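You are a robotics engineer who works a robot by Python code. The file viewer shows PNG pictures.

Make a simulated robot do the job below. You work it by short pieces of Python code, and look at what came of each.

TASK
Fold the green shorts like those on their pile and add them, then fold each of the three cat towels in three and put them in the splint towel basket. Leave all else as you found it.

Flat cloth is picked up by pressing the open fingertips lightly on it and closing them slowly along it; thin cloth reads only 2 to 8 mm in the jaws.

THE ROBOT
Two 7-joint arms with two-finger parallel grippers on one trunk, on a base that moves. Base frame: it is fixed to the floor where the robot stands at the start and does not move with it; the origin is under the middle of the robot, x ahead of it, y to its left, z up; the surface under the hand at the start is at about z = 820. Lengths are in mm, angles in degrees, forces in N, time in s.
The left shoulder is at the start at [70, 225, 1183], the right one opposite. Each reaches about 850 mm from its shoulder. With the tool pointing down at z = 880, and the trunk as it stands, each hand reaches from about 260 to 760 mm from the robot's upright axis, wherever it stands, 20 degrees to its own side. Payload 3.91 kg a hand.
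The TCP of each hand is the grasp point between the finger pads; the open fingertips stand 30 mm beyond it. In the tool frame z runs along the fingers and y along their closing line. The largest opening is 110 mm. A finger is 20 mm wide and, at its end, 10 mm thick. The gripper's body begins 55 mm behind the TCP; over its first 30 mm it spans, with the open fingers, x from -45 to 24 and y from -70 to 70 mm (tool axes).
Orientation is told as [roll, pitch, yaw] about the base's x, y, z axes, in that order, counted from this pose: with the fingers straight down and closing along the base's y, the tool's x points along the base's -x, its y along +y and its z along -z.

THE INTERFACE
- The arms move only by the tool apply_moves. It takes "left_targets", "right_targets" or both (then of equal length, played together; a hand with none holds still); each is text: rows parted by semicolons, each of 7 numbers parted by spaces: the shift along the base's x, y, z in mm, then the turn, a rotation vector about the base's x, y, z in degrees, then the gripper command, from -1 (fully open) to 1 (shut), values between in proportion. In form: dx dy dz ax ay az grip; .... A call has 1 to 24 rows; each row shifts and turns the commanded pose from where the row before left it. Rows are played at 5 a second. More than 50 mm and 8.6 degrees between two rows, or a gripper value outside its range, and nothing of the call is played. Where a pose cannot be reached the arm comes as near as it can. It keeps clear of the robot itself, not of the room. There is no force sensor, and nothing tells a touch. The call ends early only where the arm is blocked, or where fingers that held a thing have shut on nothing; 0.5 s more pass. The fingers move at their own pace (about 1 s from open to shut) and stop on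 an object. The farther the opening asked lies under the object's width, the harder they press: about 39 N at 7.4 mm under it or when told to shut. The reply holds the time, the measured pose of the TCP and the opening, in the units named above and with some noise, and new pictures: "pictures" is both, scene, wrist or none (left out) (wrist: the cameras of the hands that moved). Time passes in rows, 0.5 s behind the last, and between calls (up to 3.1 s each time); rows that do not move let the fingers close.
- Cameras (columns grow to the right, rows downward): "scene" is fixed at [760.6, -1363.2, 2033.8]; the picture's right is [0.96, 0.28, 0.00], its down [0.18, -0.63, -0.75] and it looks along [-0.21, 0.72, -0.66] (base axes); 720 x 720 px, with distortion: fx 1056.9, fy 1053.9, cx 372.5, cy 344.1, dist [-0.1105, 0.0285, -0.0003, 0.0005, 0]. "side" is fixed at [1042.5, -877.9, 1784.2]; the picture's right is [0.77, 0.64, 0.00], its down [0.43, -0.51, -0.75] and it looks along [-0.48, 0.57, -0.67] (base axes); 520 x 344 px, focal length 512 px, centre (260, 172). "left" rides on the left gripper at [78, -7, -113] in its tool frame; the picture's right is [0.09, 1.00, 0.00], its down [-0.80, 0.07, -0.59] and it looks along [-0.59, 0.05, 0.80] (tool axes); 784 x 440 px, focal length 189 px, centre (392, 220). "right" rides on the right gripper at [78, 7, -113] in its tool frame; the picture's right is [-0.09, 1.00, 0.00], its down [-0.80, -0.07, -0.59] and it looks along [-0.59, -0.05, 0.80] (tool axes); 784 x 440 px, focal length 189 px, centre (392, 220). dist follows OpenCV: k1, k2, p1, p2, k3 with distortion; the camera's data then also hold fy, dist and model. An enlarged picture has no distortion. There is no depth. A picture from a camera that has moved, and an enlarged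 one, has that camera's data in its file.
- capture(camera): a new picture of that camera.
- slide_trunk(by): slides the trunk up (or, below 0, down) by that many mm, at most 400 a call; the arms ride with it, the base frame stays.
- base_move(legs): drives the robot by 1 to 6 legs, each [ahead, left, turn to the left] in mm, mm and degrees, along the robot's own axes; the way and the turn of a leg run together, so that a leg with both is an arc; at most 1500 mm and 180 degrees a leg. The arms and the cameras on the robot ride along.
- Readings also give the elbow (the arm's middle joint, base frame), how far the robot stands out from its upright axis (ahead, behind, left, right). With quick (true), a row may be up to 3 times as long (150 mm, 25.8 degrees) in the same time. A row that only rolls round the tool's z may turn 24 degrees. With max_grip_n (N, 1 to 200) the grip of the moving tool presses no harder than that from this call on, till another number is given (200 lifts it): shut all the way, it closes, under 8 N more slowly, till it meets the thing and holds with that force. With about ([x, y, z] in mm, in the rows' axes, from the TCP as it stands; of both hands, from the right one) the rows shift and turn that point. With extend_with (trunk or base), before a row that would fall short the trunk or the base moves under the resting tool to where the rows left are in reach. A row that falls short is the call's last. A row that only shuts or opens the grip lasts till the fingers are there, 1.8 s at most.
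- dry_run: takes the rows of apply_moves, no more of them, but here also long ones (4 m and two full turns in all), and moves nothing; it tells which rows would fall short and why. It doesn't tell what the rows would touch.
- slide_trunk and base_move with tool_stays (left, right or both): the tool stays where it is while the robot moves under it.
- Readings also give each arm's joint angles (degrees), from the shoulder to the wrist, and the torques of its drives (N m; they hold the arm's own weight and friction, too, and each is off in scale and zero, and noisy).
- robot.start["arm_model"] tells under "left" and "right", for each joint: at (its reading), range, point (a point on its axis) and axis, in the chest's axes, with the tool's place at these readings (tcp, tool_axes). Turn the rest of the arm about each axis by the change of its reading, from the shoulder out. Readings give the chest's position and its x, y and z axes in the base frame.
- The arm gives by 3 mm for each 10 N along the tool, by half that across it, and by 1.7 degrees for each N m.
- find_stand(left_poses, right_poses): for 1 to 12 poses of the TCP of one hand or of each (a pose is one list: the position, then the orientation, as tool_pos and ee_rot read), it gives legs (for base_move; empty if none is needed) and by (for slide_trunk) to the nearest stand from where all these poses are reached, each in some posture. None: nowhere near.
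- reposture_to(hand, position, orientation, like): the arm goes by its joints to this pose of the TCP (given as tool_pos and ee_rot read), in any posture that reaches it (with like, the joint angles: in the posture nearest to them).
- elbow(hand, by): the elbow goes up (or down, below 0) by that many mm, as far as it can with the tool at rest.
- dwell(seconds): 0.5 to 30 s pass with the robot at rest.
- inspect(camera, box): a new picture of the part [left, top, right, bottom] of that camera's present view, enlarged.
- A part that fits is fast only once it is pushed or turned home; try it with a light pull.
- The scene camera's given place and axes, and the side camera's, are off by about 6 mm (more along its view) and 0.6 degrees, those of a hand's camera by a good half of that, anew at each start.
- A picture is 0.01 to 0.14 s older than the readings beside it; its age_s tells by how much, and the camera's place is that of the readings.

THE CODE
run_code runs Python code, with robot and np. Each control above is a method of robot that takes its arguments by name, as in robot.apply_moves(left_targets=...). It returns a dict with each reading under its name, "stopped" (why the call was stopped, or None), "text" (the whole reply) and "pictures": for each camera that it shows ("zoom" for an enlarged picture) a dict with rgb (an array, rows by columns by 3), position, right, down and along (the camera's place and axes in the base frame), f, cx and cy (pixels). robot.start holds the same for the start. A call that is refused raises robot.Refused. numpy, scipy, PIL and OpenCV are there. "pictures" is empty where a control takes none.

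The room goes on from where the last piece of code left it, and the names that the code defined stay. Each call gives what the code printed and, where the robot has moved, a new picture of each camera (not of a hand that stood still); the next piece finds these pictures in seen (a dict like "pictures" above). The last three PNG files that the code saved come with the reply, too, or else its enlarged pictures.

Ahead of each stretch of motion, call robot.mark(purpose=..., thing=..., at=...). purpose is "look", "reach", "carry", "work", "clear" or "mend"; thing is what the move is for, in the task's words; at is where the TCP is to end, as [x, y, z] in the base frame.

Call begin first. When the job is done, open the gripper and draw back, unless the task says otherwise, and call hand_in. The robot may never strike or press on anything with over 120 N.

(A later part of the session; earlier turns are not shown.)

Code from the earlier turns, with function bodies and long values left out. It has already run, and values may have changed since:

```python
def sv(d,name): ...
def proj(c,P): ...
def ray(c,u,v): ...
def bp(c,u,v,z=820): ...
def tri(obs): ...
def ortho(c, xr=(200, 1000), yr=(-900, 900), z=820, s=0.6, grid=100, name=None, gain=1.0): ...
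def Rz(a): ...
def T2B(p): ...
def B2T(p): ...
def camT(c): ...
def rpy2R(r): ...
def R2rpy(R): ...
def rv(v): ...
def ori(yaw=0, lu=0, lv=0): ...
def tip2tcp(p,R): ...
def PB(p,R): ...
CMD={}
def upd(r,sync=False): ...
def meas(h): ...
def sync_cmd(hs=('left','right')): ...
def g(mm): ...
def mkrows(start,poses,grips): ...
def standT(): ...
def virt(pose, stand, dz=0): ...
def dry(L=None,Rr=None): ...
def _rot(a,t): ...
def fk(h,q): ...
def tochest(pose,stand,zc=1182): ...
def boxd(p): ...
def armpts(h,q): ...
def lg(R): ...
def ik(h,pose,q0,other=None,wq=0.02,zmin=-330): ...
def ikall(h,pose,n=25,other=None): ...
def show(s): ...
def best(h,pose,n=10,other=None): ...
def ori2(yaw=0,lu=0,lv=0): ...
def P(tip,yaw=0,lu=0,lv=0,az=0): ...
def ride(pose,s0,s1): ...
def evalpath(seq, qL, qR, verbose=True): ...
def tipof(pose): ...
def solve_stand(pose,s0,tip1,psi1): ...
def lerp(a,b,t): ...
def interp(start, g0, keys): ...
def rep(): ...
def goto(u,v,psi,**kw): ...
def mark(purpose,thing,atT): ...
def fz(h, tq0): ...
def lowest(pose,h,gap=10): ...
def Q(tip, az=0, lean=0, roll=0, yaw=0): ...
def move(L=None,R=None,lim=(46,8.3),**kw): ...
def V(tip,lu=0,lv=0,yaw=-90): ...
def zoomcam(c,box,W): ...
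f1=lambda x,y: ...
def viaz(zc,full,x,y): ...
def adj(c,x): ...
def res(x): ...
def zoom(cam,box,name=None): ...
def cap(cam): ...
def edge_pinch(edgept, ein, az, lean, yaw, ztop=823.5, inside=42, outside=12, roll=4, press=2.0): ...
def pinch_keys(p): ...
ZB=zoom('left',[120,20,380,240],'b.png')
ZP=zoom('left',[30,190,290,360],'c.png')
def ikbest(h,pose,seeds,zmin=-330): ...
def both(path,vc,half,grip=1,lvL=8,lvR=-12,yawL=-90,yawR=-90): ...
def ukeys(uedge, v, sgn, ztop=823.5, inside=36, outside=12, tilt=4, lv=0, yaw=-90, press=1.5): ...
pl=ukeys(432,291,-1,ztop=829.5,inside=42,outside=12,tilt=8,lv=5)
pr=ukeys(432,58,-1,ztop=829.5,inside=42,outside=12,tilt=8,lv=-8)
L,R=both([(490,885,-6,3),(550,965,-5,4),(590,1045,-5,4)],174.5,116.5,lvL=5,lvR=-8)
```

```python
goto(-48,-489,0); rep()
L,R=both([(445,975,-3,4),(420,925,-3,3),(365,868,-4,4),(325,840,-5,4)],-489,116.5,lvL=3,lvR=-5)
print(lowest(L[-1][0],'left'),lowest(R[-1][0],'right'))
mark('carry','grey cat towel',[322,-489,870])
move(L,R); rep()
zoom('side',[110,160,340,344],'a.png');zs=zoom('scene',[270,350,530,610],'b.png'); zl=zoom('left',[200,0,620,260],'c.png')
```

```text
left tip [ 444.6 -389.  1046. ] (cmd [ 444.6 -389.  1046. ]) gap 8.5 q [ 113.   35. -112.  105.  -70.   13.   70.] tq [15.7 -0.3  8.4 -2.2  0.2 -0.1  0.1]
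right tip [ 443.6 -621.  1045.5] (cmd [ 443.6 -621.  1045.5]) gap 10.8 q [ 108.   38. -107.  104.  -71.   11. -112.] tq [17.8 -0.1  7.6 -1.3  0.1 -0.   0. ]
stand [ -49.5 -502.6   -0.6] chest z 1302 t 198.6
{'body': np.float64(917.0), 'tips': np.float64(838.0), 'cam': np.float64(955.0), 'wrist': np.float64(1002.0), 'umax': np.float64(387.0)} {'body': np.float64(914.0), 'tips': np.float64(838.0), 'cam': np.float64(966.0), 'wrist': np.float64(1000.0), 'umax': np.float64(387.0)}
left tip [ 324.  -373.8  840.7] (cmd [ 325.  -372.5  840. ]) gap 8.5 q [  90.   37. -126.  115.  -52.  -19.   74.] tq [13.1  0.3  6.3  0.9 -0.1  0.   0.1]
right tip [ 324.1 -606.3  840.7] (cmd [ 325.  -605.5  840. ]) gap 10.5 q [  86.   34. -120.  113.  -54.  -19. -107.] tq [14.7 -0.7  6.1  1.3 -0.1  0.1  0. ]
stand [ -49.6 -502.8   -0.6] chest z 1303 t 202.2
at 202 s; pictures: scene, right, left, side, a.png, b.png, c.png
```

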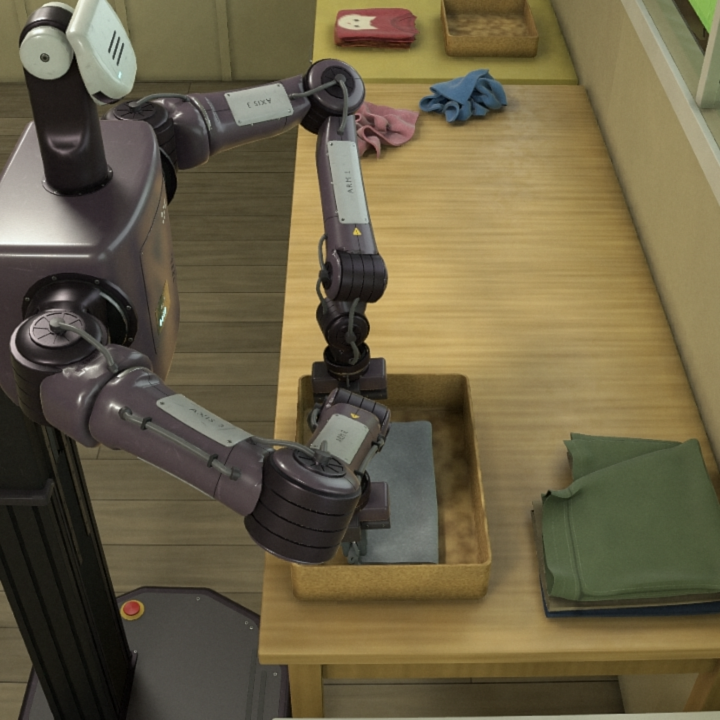

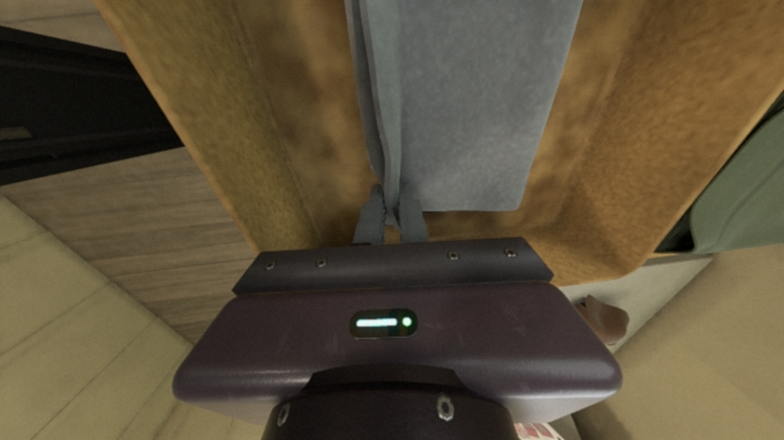

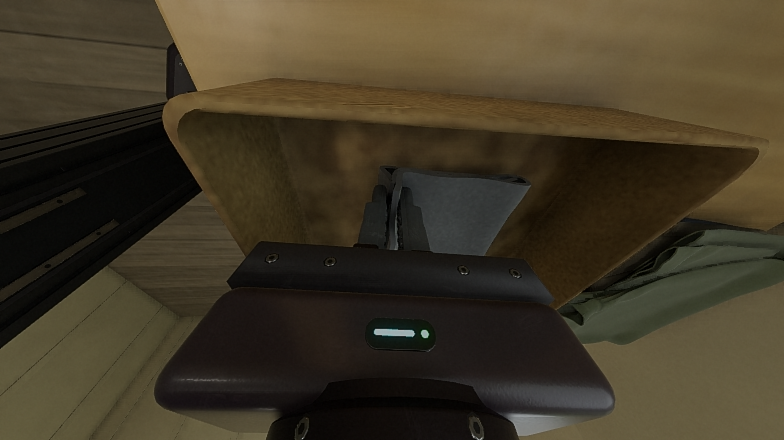

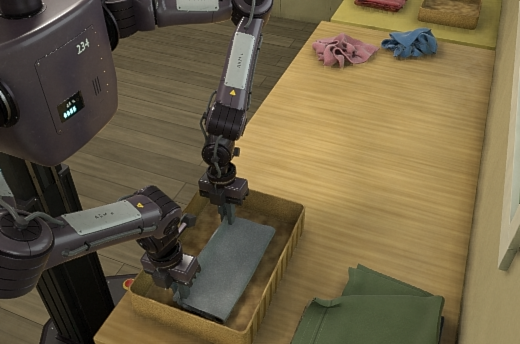

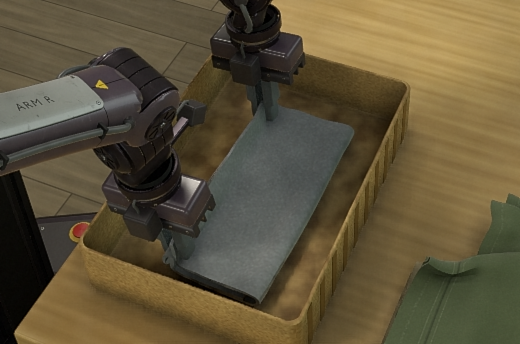

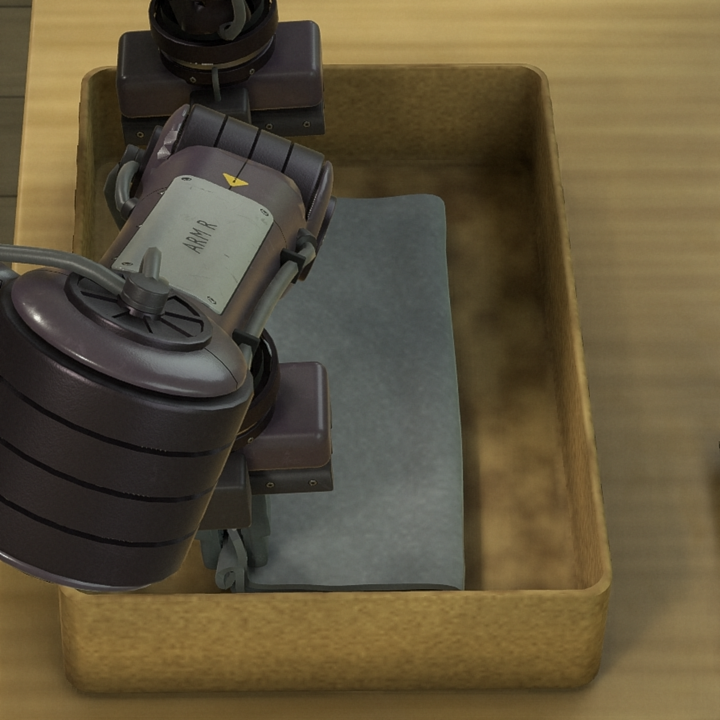

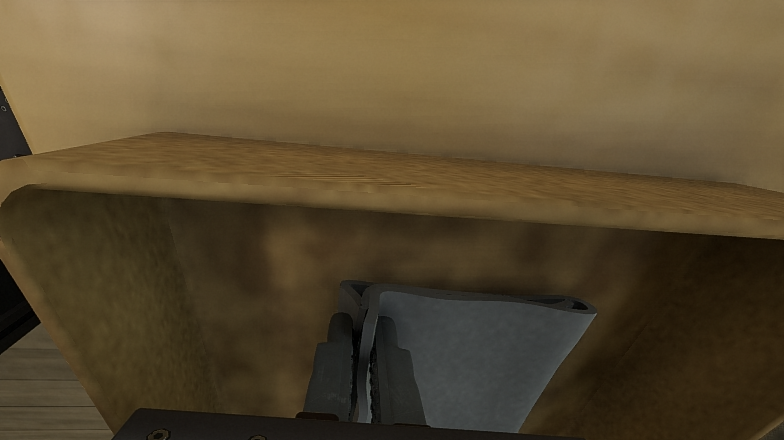

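```python
mark('clear','grey cat towel',[420,-489,1030])
L,R=both([(308,841,-4,3,g(42)),(293,850,-3,2,g(42)),(305,920,-3,3,g(50)),(420,1000,-5,4,g(54))],-489,116.5,lvL=3,lvR=-5); move(L,R); rep()
zoom('side',[110,160,340,344],'a.png'); ZSP=zoom('scene',[305,65,435,195],'b.png'); ZDP=zoom('side',[303,20,393,80],'c.png')
```

```text
left tip [ 420.9 -373.1 1000. ] (cmd [ 420.  -372.5 1000. ]) gap 53.5 q [ 109.   38. -115.  110.  -68.    6.   72.] tq [14.4 -1.2  8.5 -2.4  0.4 -0.2  0.1]
right tip [ 420.  -606.2 1000.4] (cmd [ 420.  -605.5 1000. ]) gap 53.2 q [ 104.   34. -109.  107.  -70.    5. -108.] tq [16.8 -0.   7.3 -0.7  0.2 -0.  -0. ]
stand [ -49.6 -502.8   -0.6] chest z 1302 t 205.7
at 206 s; pictures: scene, right, left, side, a.png, b.png, c.png
```

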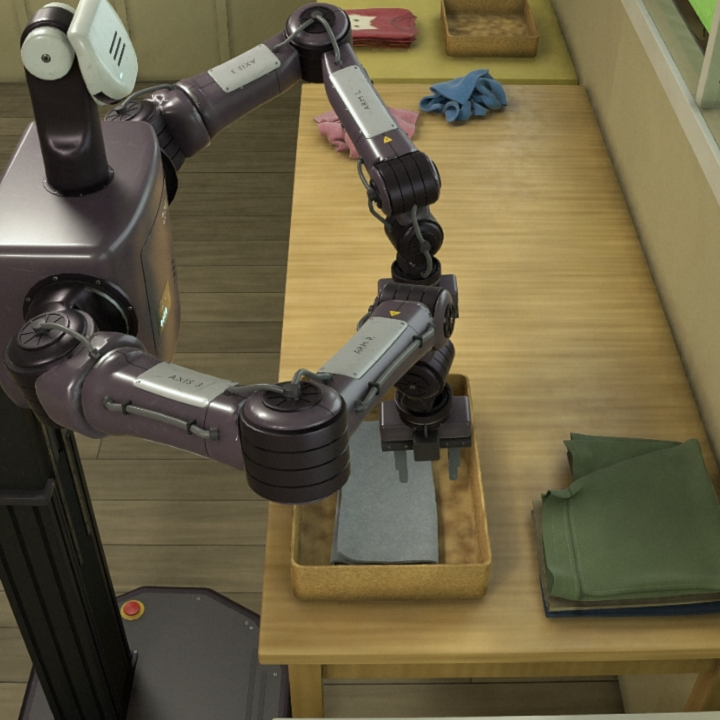

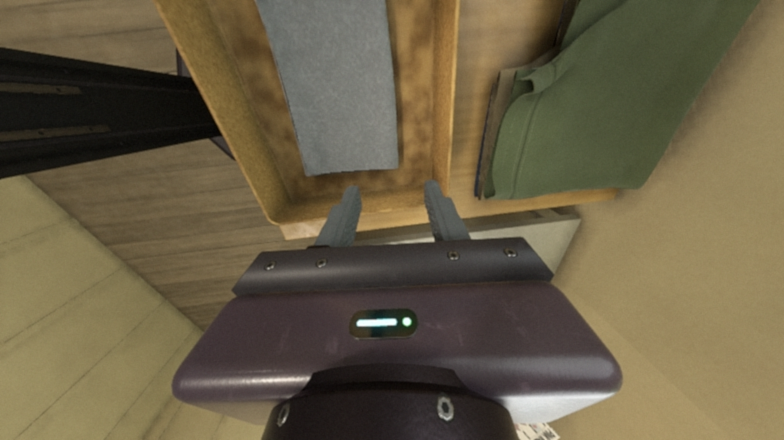

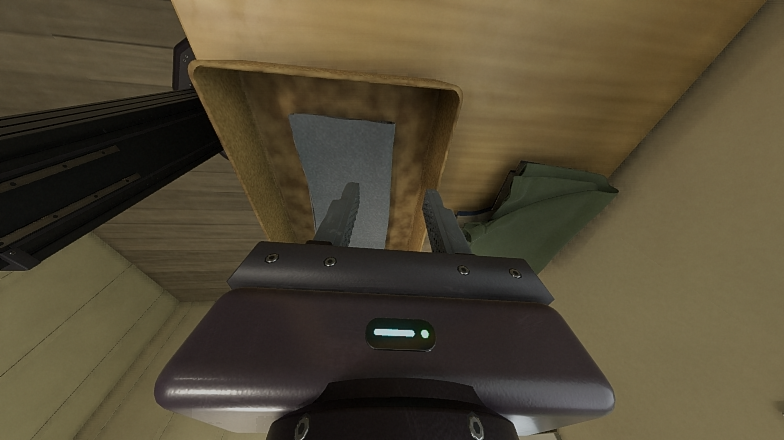

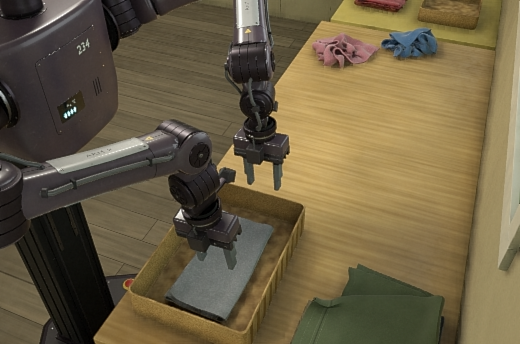

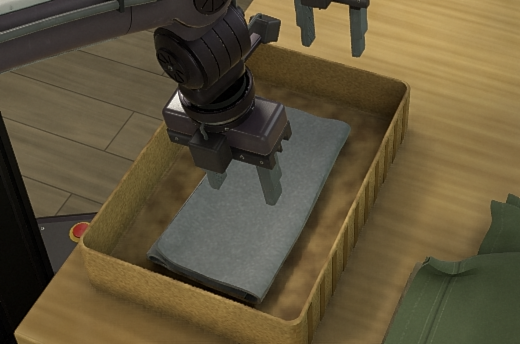

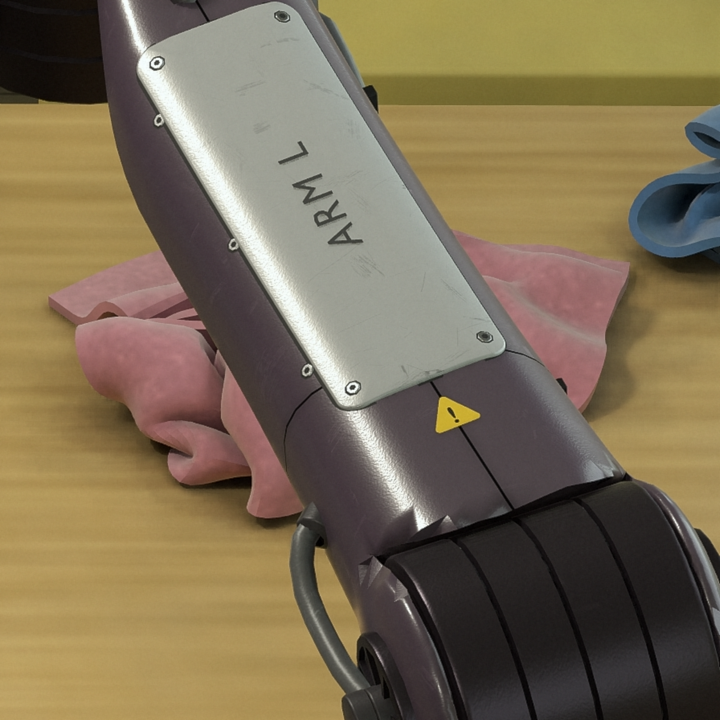

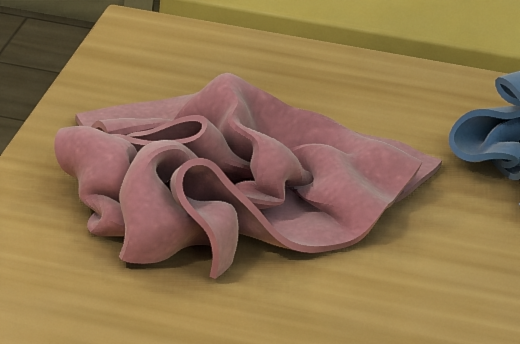

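```python
ortho(ZP,xr=(180,520),yr=(480,880),z=826,s=2.4,grid=50,name='a.png',gain=2.2)
ortho(ZDP,xr=(180,520),yr=(480,880),z=826,s=2.4,grid=50,name='b.png',gain=1.4)
ortho(ZB,xr=(400,760),yr=(580,940),z=835,s=2.4,grid=50,name='c.png',gain=2.4)
```

```text
at 206 s; pictures: a.png, b.png, c.png
```

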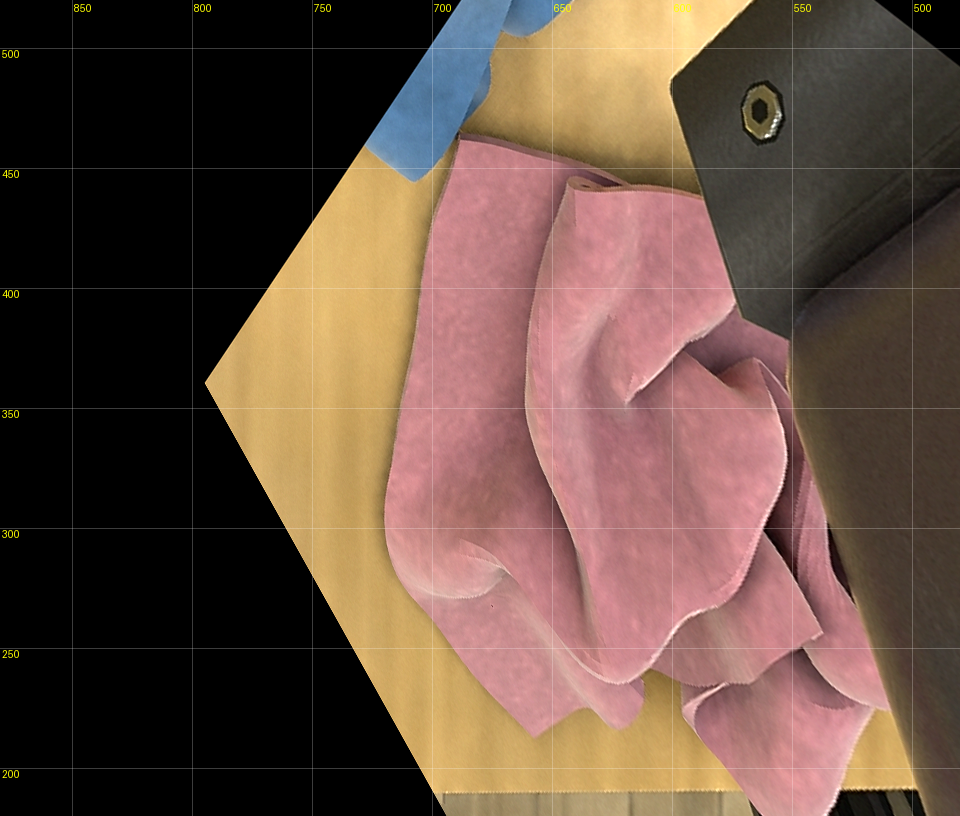

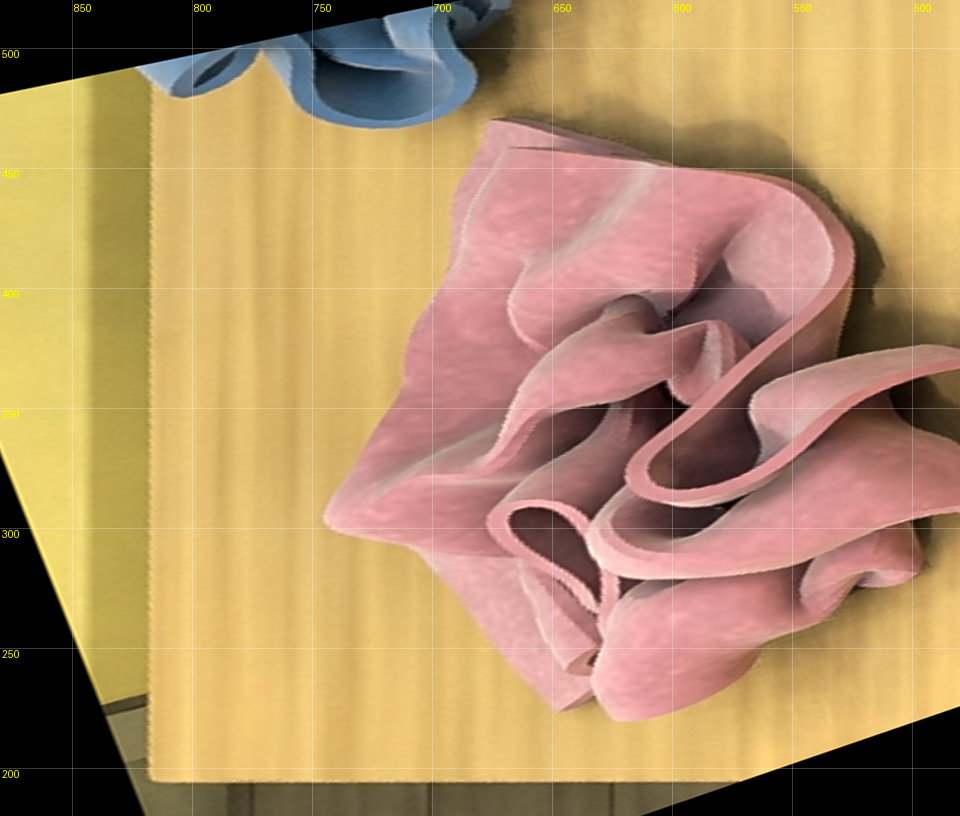

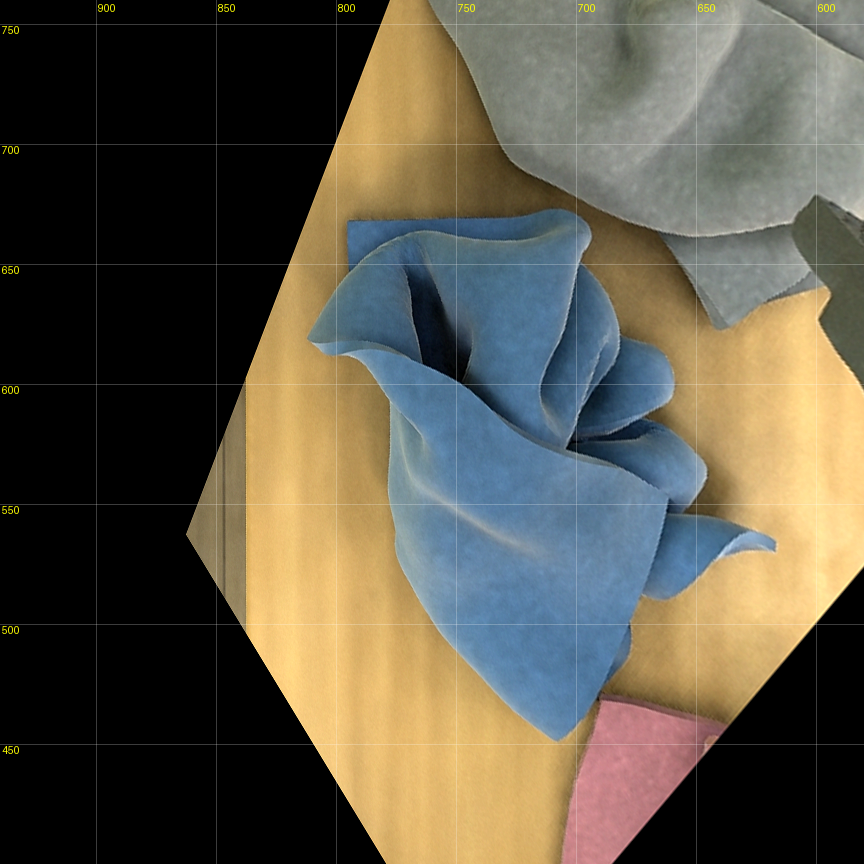

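```python
mark('reach','pink cat towel',[340,665,1030])
goto(70,279,55); rep()
zl=zoom('left',[150,0,650,280],'a.png'); zr=zoom('right',[150,0,650,280],'b.png')
ortho(zr,xr=(180,520),yr=(480,800),z=824,s=2.6,grid=50,name='c.png',gain=1.3)
```

```text
left tip [197.4 751.1 999.5] (cmd [197.4 751.1 999.5]) gap 53.5 q [ 109.   38. -115.  110.  -68.    6.   72.] tq [15.2 -0.5  8.4 -1.9  0.3 -0.2  0.2]
right tip [ 392.9  624.5 1000.4] (cmd [ 392.9  624.5 1000.4]) gap 53.2 q [ 104.   34. -109.  107.  -70.    5. -108.] tq [17.6  0.2  7.5 -0.8  0.2 -0.   0.1]
stand [ 52.3 283.1  56.5] chest z 1302 t 210.7
at 211 s; pictures: scene, right, left, side, a.png, b.png, c.png
```

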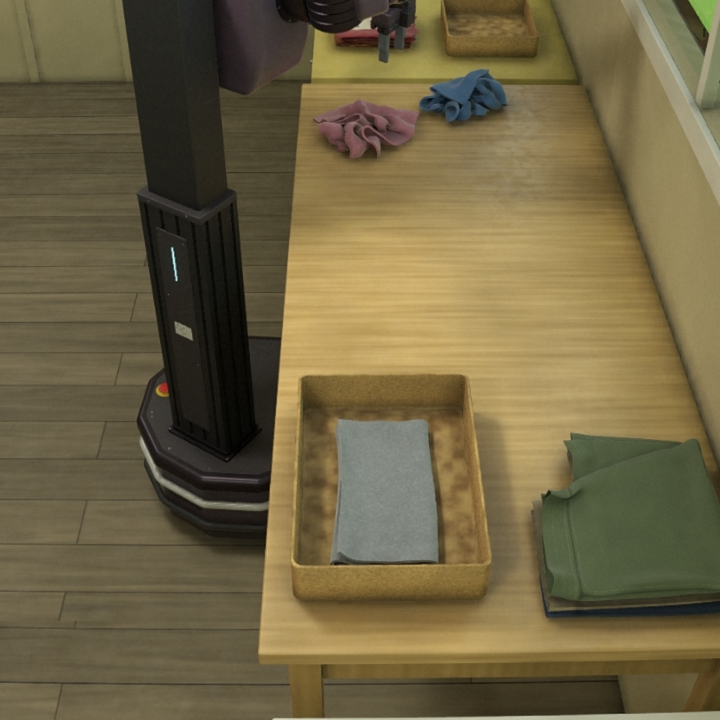

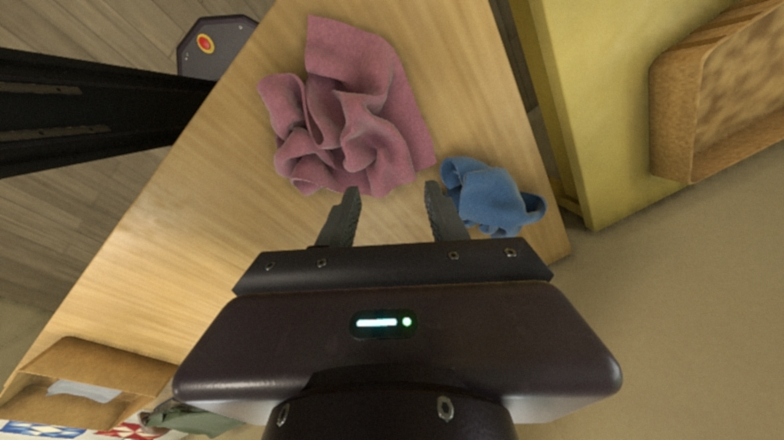

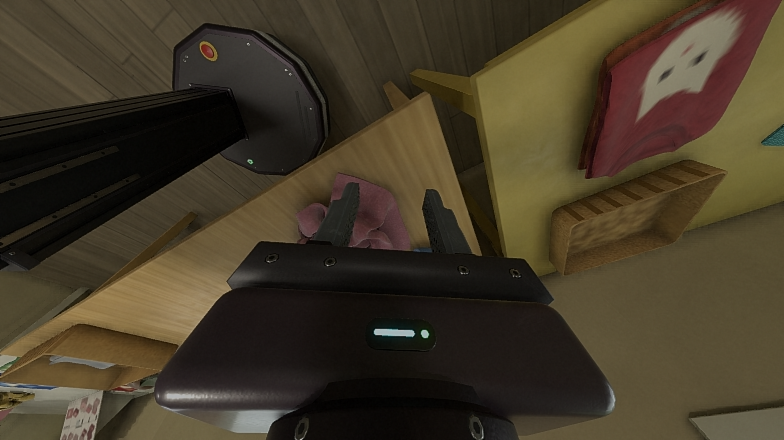

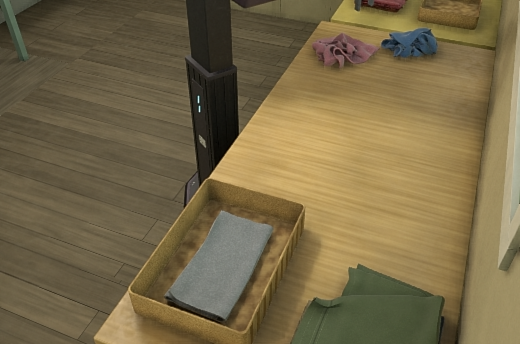

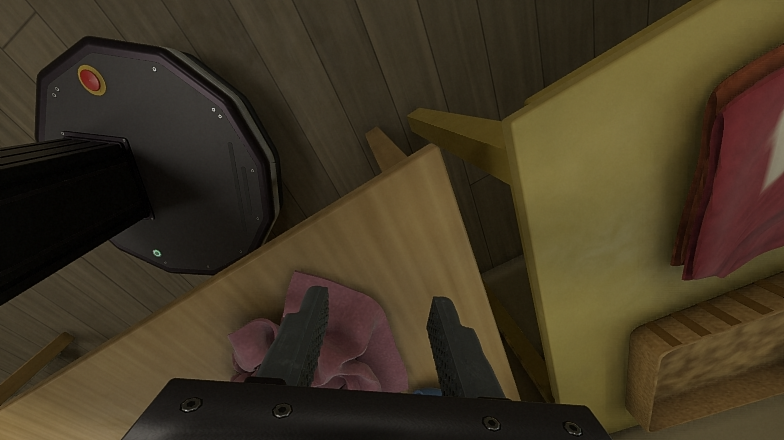

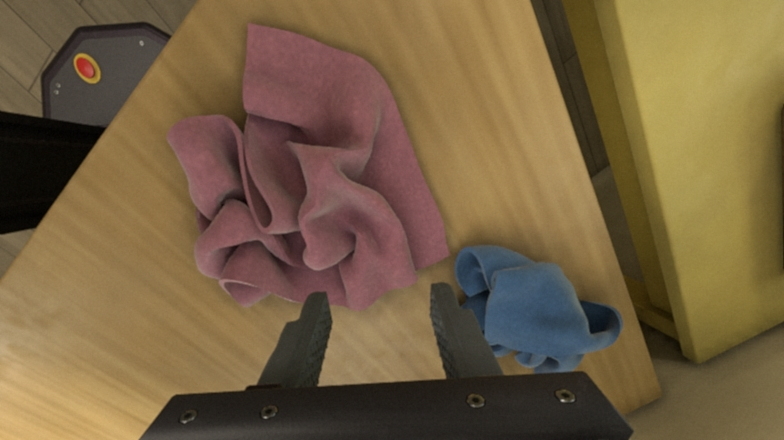

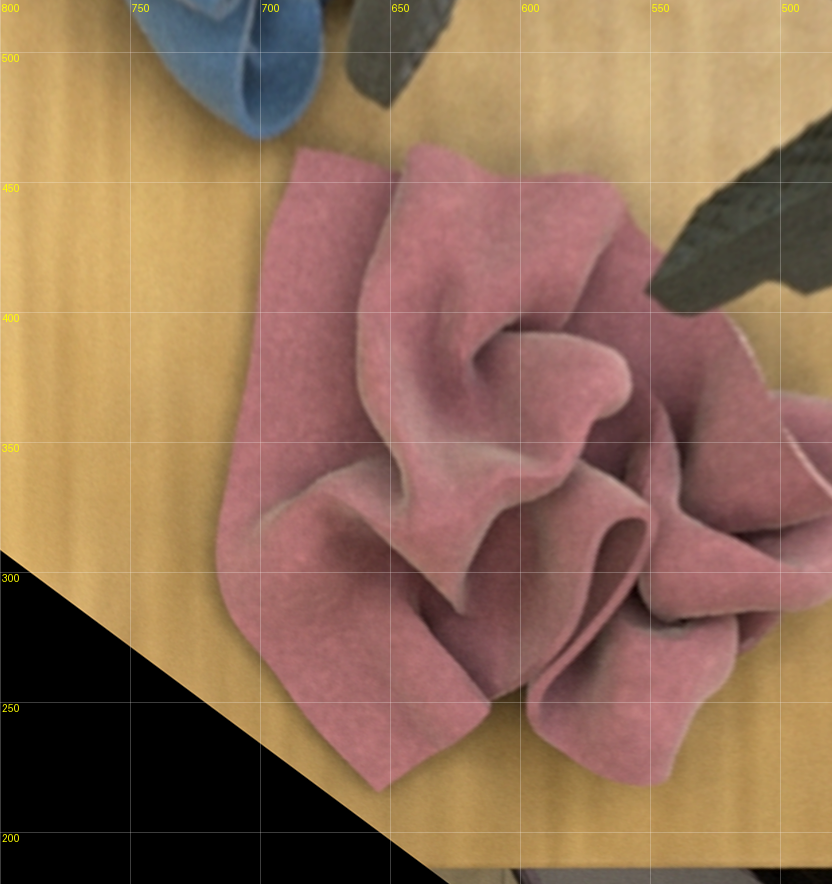

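```python
C1=np.array([463,686.]); s1=np.array([-.97,.25]); e1=np.array([-.25,-.97])
C2=np.array([215,655.]); s2=np.array([.78,.62]); e2=np.array([.62,-.78])
pr=edge_pinch(C1+21*s1,e1,-14.5,8,0,inside=31,outside=10); pl=edge_pinch(C2+17*s2,e2,38.5,0,0,inside=33,outside=12)
mark('reach','pink cat towel',[340,660,852])
up=lambda p,dz:(p[0]+np.array([0,0,dz]),p[1])
L=[(up(pl['hover'],40),g(pl['op']),8),(up(pl['low'],8),g(pl['op']),4)]; R=[(up(pr['hover'],50),g(pr['op']),8),(up(pr['low'],8),g(pr['op']),4)]
if move(L+pinch_keys(pl),R+pinch_keys(pr),test=True): move(L,R)
rep(); zl=zoom('left',[280,110,510,260],'a.png'); zr=zoom('right',[280,110,510,260],'b.png'); zoom('side',[303,10,413,85],'c.png');
```

```text
left rows 24 max step 19.4 mm 7.9 deg
right rows 24 max step 21.0 mm 2.7 deg
DRY: every row is in reach
left tip [234.9 656.9 841. ] (cmd [234.8 657.3 839.9]) gap 46.5 q [  82.   23. -113.   97.  -62.   -8.  145.] tq [14.7 -0.6  8.   0.8  0.3  0.2  0.1]
right tip [439.9 681.1 841.7] (cmd [440.  681.1 841.5]) gap 41.2 q [  88.    5. -125.   62.  -65.   10. -140.] tq [21.2 -0.2  5.  -2.  -0.3  0.   0. ]
stand [ 52.4 283.2  56.5] chest z 1302 t 214.4
at 214 s; pictures: scene, right, left, side, a.png, b.png, c.png
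```

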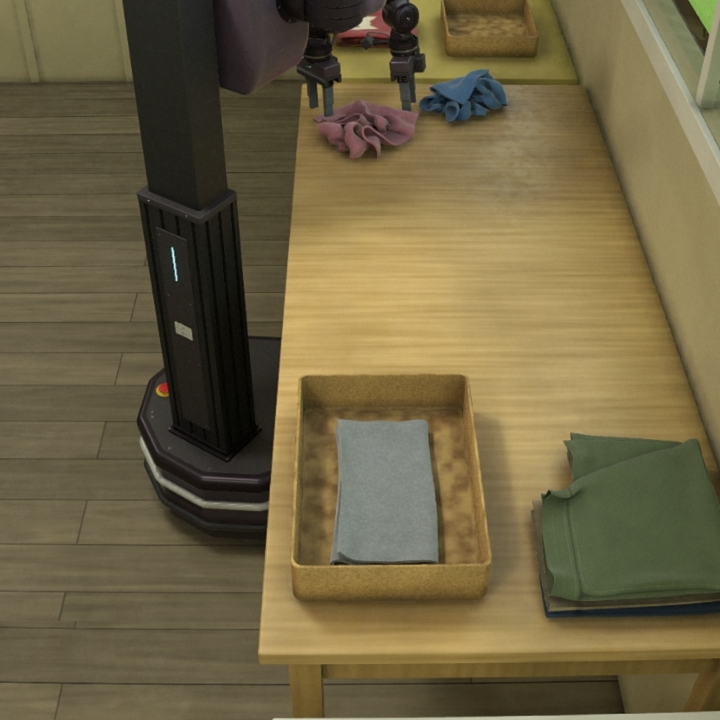

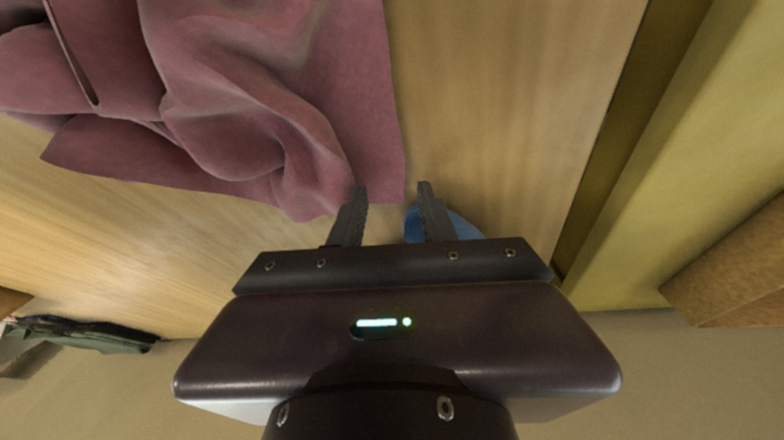

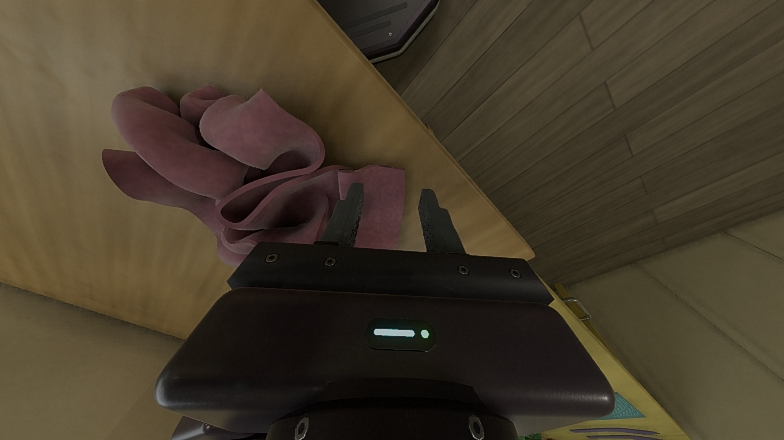

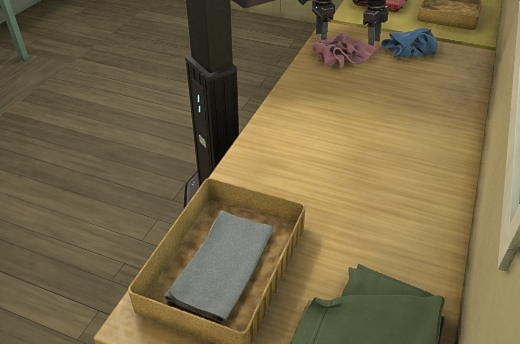

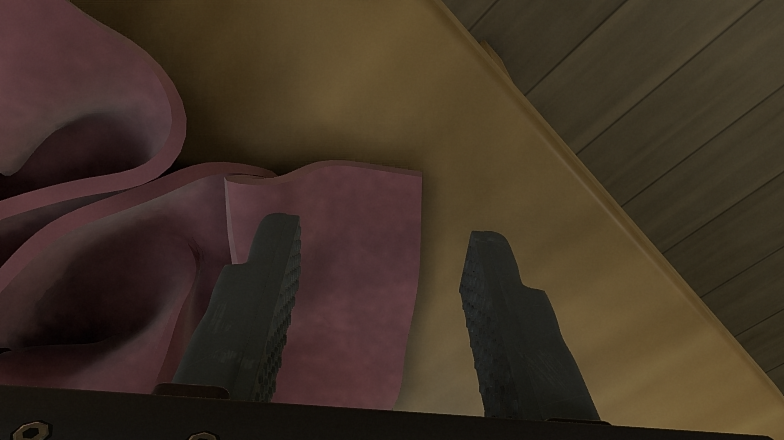

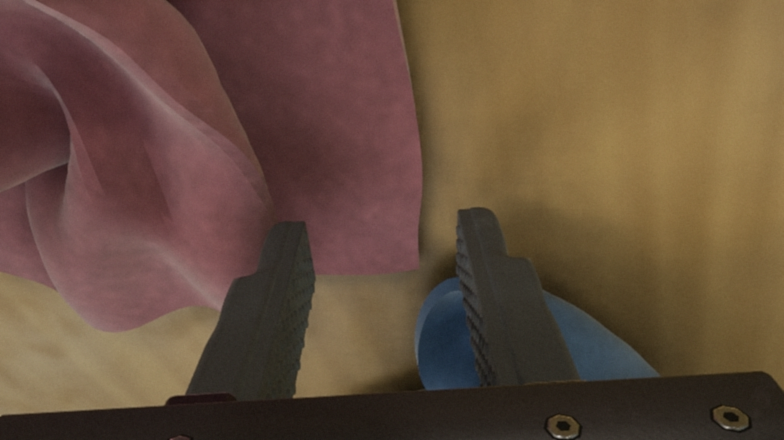

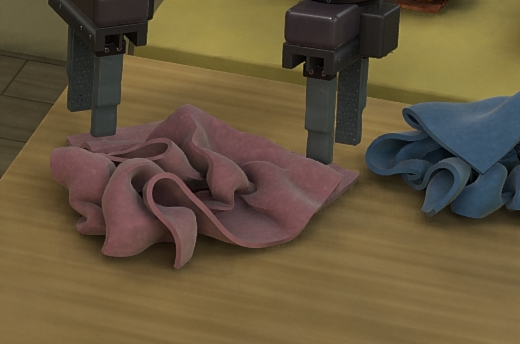

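```python
c=bp(zl,422,173,824); print(c)
for px in ((276,173,825),(228,178,835),(400,405,824)):
    p=bp(zl,*px); print(p.round(),((p-c)[:2]@e2).round(),((p-c)[:2]@s2).round())
c=bp(zr,419,268,824); print(c)
for px in ((270,205,832),(400,5,824),(300,274,824)):
    p=bp(zr,*px); print(p.round(),((p-c)[:2]@e1).round(),((p-c)[:2]@s1).round())
ortho(zl,xr=(190,300),yr=(600,720),z=826,s=6,grid=10,name='a.png',gain=1.8);
```

```text
[215.44107359 654.17340942 824.        ]
[246. 623. 825.] 44.0 4.0
[252. 613. 835.] 55.0 3.0
[289. 717. 824.] -3.0 96.0
[462.36907212 685.14449408 824.        ]
[421. 652. 832.] 42.0 32.0
[385. 704. 824.] 1.0 80.0
[453. 645. 824.] 41.0 -1.0
at 214 s; pictures: a.png
```

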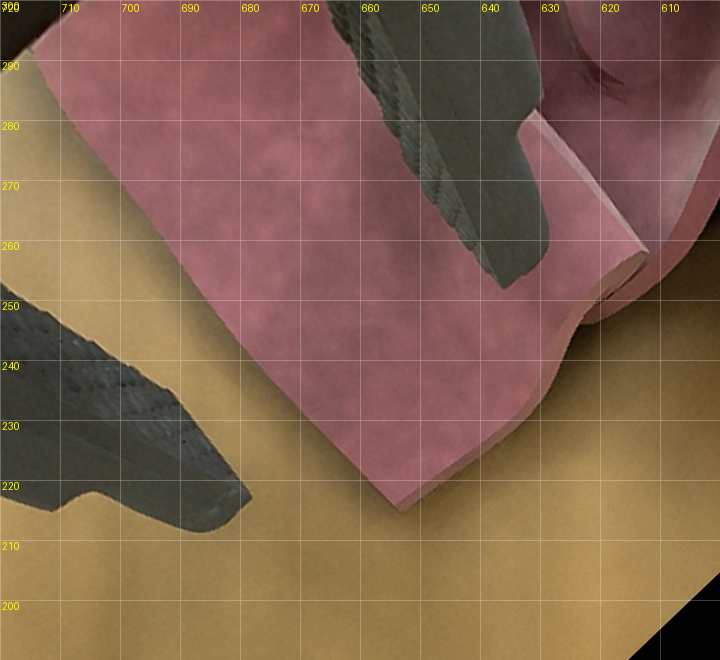

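```python
pl=edge_pinch(C2+17*s2,e2,38.5,0,0,inside=31,outside=14); pr=edge_pinch(C1+20*s1+e1*.5,e1,-14.5,8,0,inside=31,outside=10)
move(pinch_keys(pl),pinch_keys(pr)); rep()
mark('work','pink cat towel',[330,650,1360])
move([(up(pl['shut'],70),1,4)],[(up(pr['shut'],70),1,4)]); rep()
zl=zoom('left',[200,60,590,280],'a.png'); zr=zoom('right',[200,60,590,280],'b.png'); zoom('side',[293,0,413,85],'c.png');
```

```text
left tip [245.7 644.9 823.5] (cmd [245.1 644.4 821.2]) gap 4.5 q [  80.   20. -114.   94.  -60.   -9.  145.] tq [13.6 -1.2  7.4  1.   0.5  0.   0.1]
right tip [436.5 666.1 824.7] (cmd [436.7 664.4 822.6]) gap 3.8 q [  86.    7. -126.   65.  -64.    8. -138.] tq [18.   0.6  3.8 -1.4 -0.4  0.2 -0.1]
stand [ 52.4 283.2  56.5] chest z 1303 t 216.8
left tip [245.6 642.9 891.8] (cmd [245.1 644.4 891.2]) gap 4.2 q [  87.   22. -109.  102.  -67.   -5.  151.] tq [14.7 -0.7  8.4  0.2  0.2 -0.1  0.1]
right tip [436.7 664.8 892.6] (cmd [436.7 664.4 892.6]) gap 3.8 q [  94.   11. -122.   74.  -70.   10. -136.] tq [20.2  0.1  5.5 -2.1 -0.3  0.  -0.1]
stand [ 52.4 283.2  56.5] chest z 1303 t 218.6
at 219 s; pictures: scene, right, left, side, a.png, b.png, c.png
```

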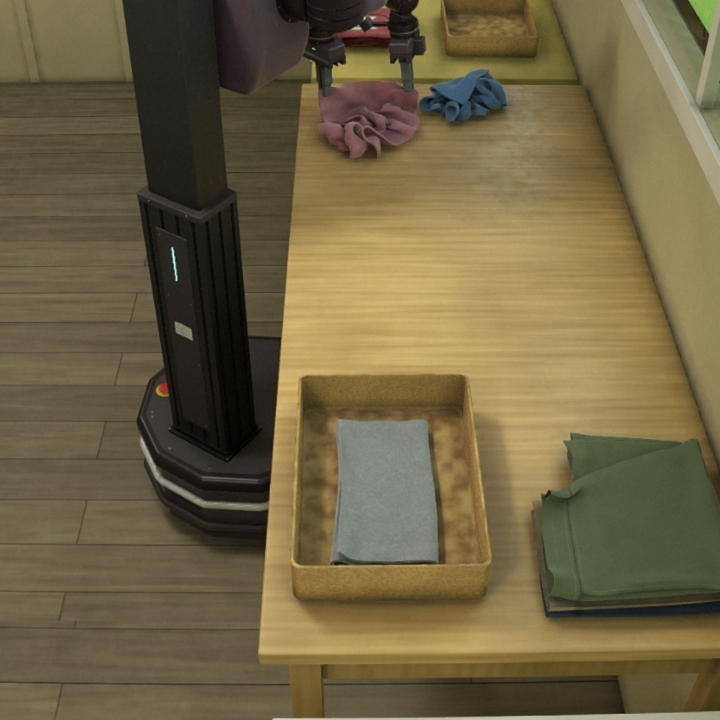

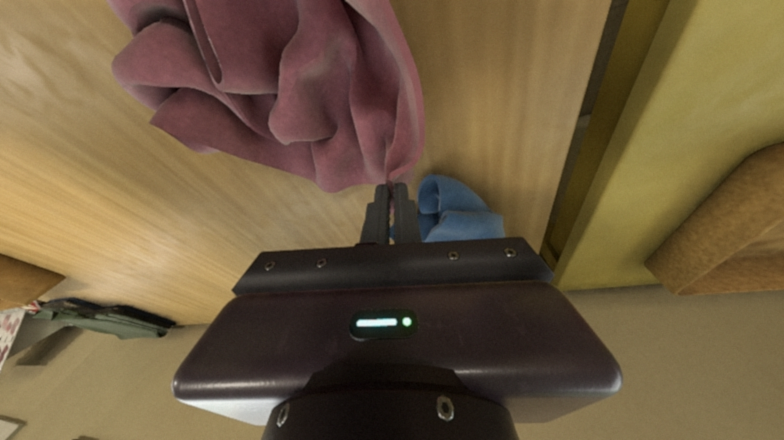

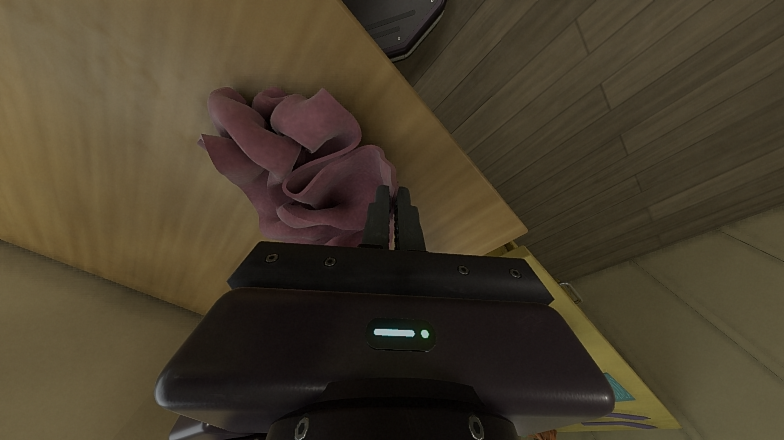

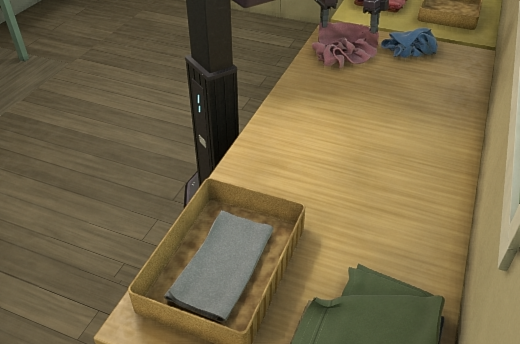

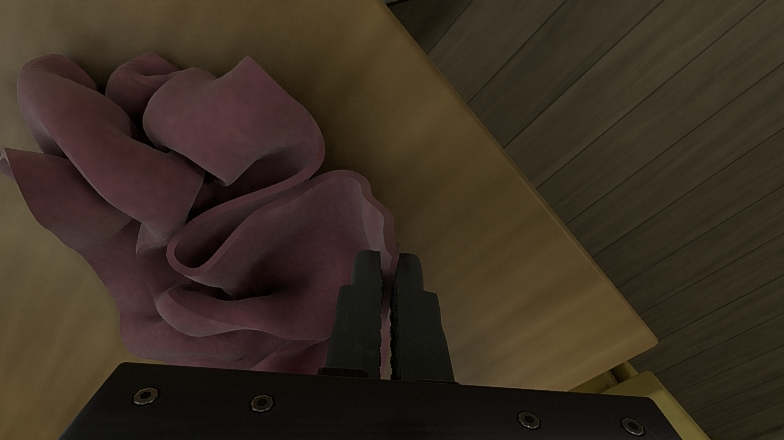

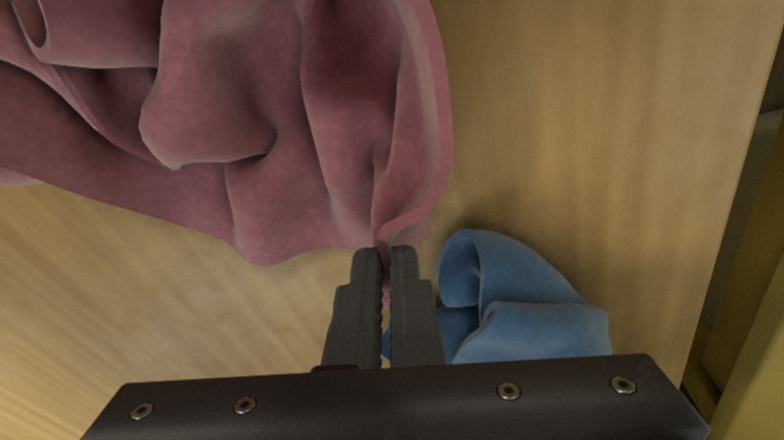

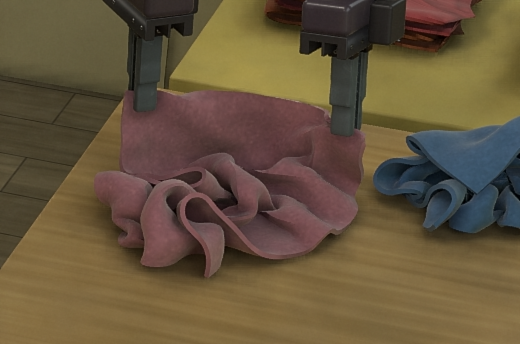

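```python
sF=(95,175,0); s0=standT()
def here(p): return ride(p,sF,s0)
HL=here(P([640,175+118,1335],-90,-45,8)); HR=here(P([640,175-118,1335],-90,-45,-15))
mL=lerp(CMD['left'],HL,.5); mR=lerp(CMD['right'],HR,.5)
mL=(np.array([250,690,1140.]),mL[1]); mR=(np.array([445,640,1140.]),mR[1])
move([(mL,1,7),(HL,1,6)],[(mR,1,7),(HR,1,6)]); rep()
goto(*sF); rep()
zd=zoom('side',[330,0,520,140],'a.png');zs=zoom('scene',[440,0,700,260],'b.png'); zr=zoom('right',[180,0,460,230],'c.png')
```

```text
left tip [ 257.3  800.9 1337.4] (cmd [ 254.8  802.8 1335. ]) gap 4.2 q [ 152.   38. -113.  113.  -67.    9.   80.] tq [11.2 -0.3  5.  -7.9 -1.4 -1.2  0.2]
right tip [ 448.9  674.1 1336.7] (cmd [ 451.6  672.5 1335. ]) gap 3.0 q [ 142.   46. -102.  115.  -71.    4. -100.] tq [12.4 -0.8  4.5 -6.7 -1.4 -1.3  0.1]
stand [ 52.4 283.2  56.5] chest z 1301 t 221.8
left tip [ 638.4  300.6 1337.2] (cmd [ 638.4  300.6 1337.2]) gap 4.2 q [ 152.   38. -113.  113.  -68.    9.   80.] tq [11.1 -0.5  5.5 -6.7 -0.4 -1.   0. ]
right tip [ 640.9   68.2 1336.9] (cmd [ 640.9   68.2 1336.9]) gap 2.8 q [ 142.   46. -102.  115.  -71.    4. -100.] tq [12.9 -1.6  5.5 -5.8 -0.4 -1.   0.1]
stand [ 98.1 175.9   0.7] chest z 1302 t 224.9
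at 225 s; pictures: scene, right, left, side, a.png, b.png, c.png
```

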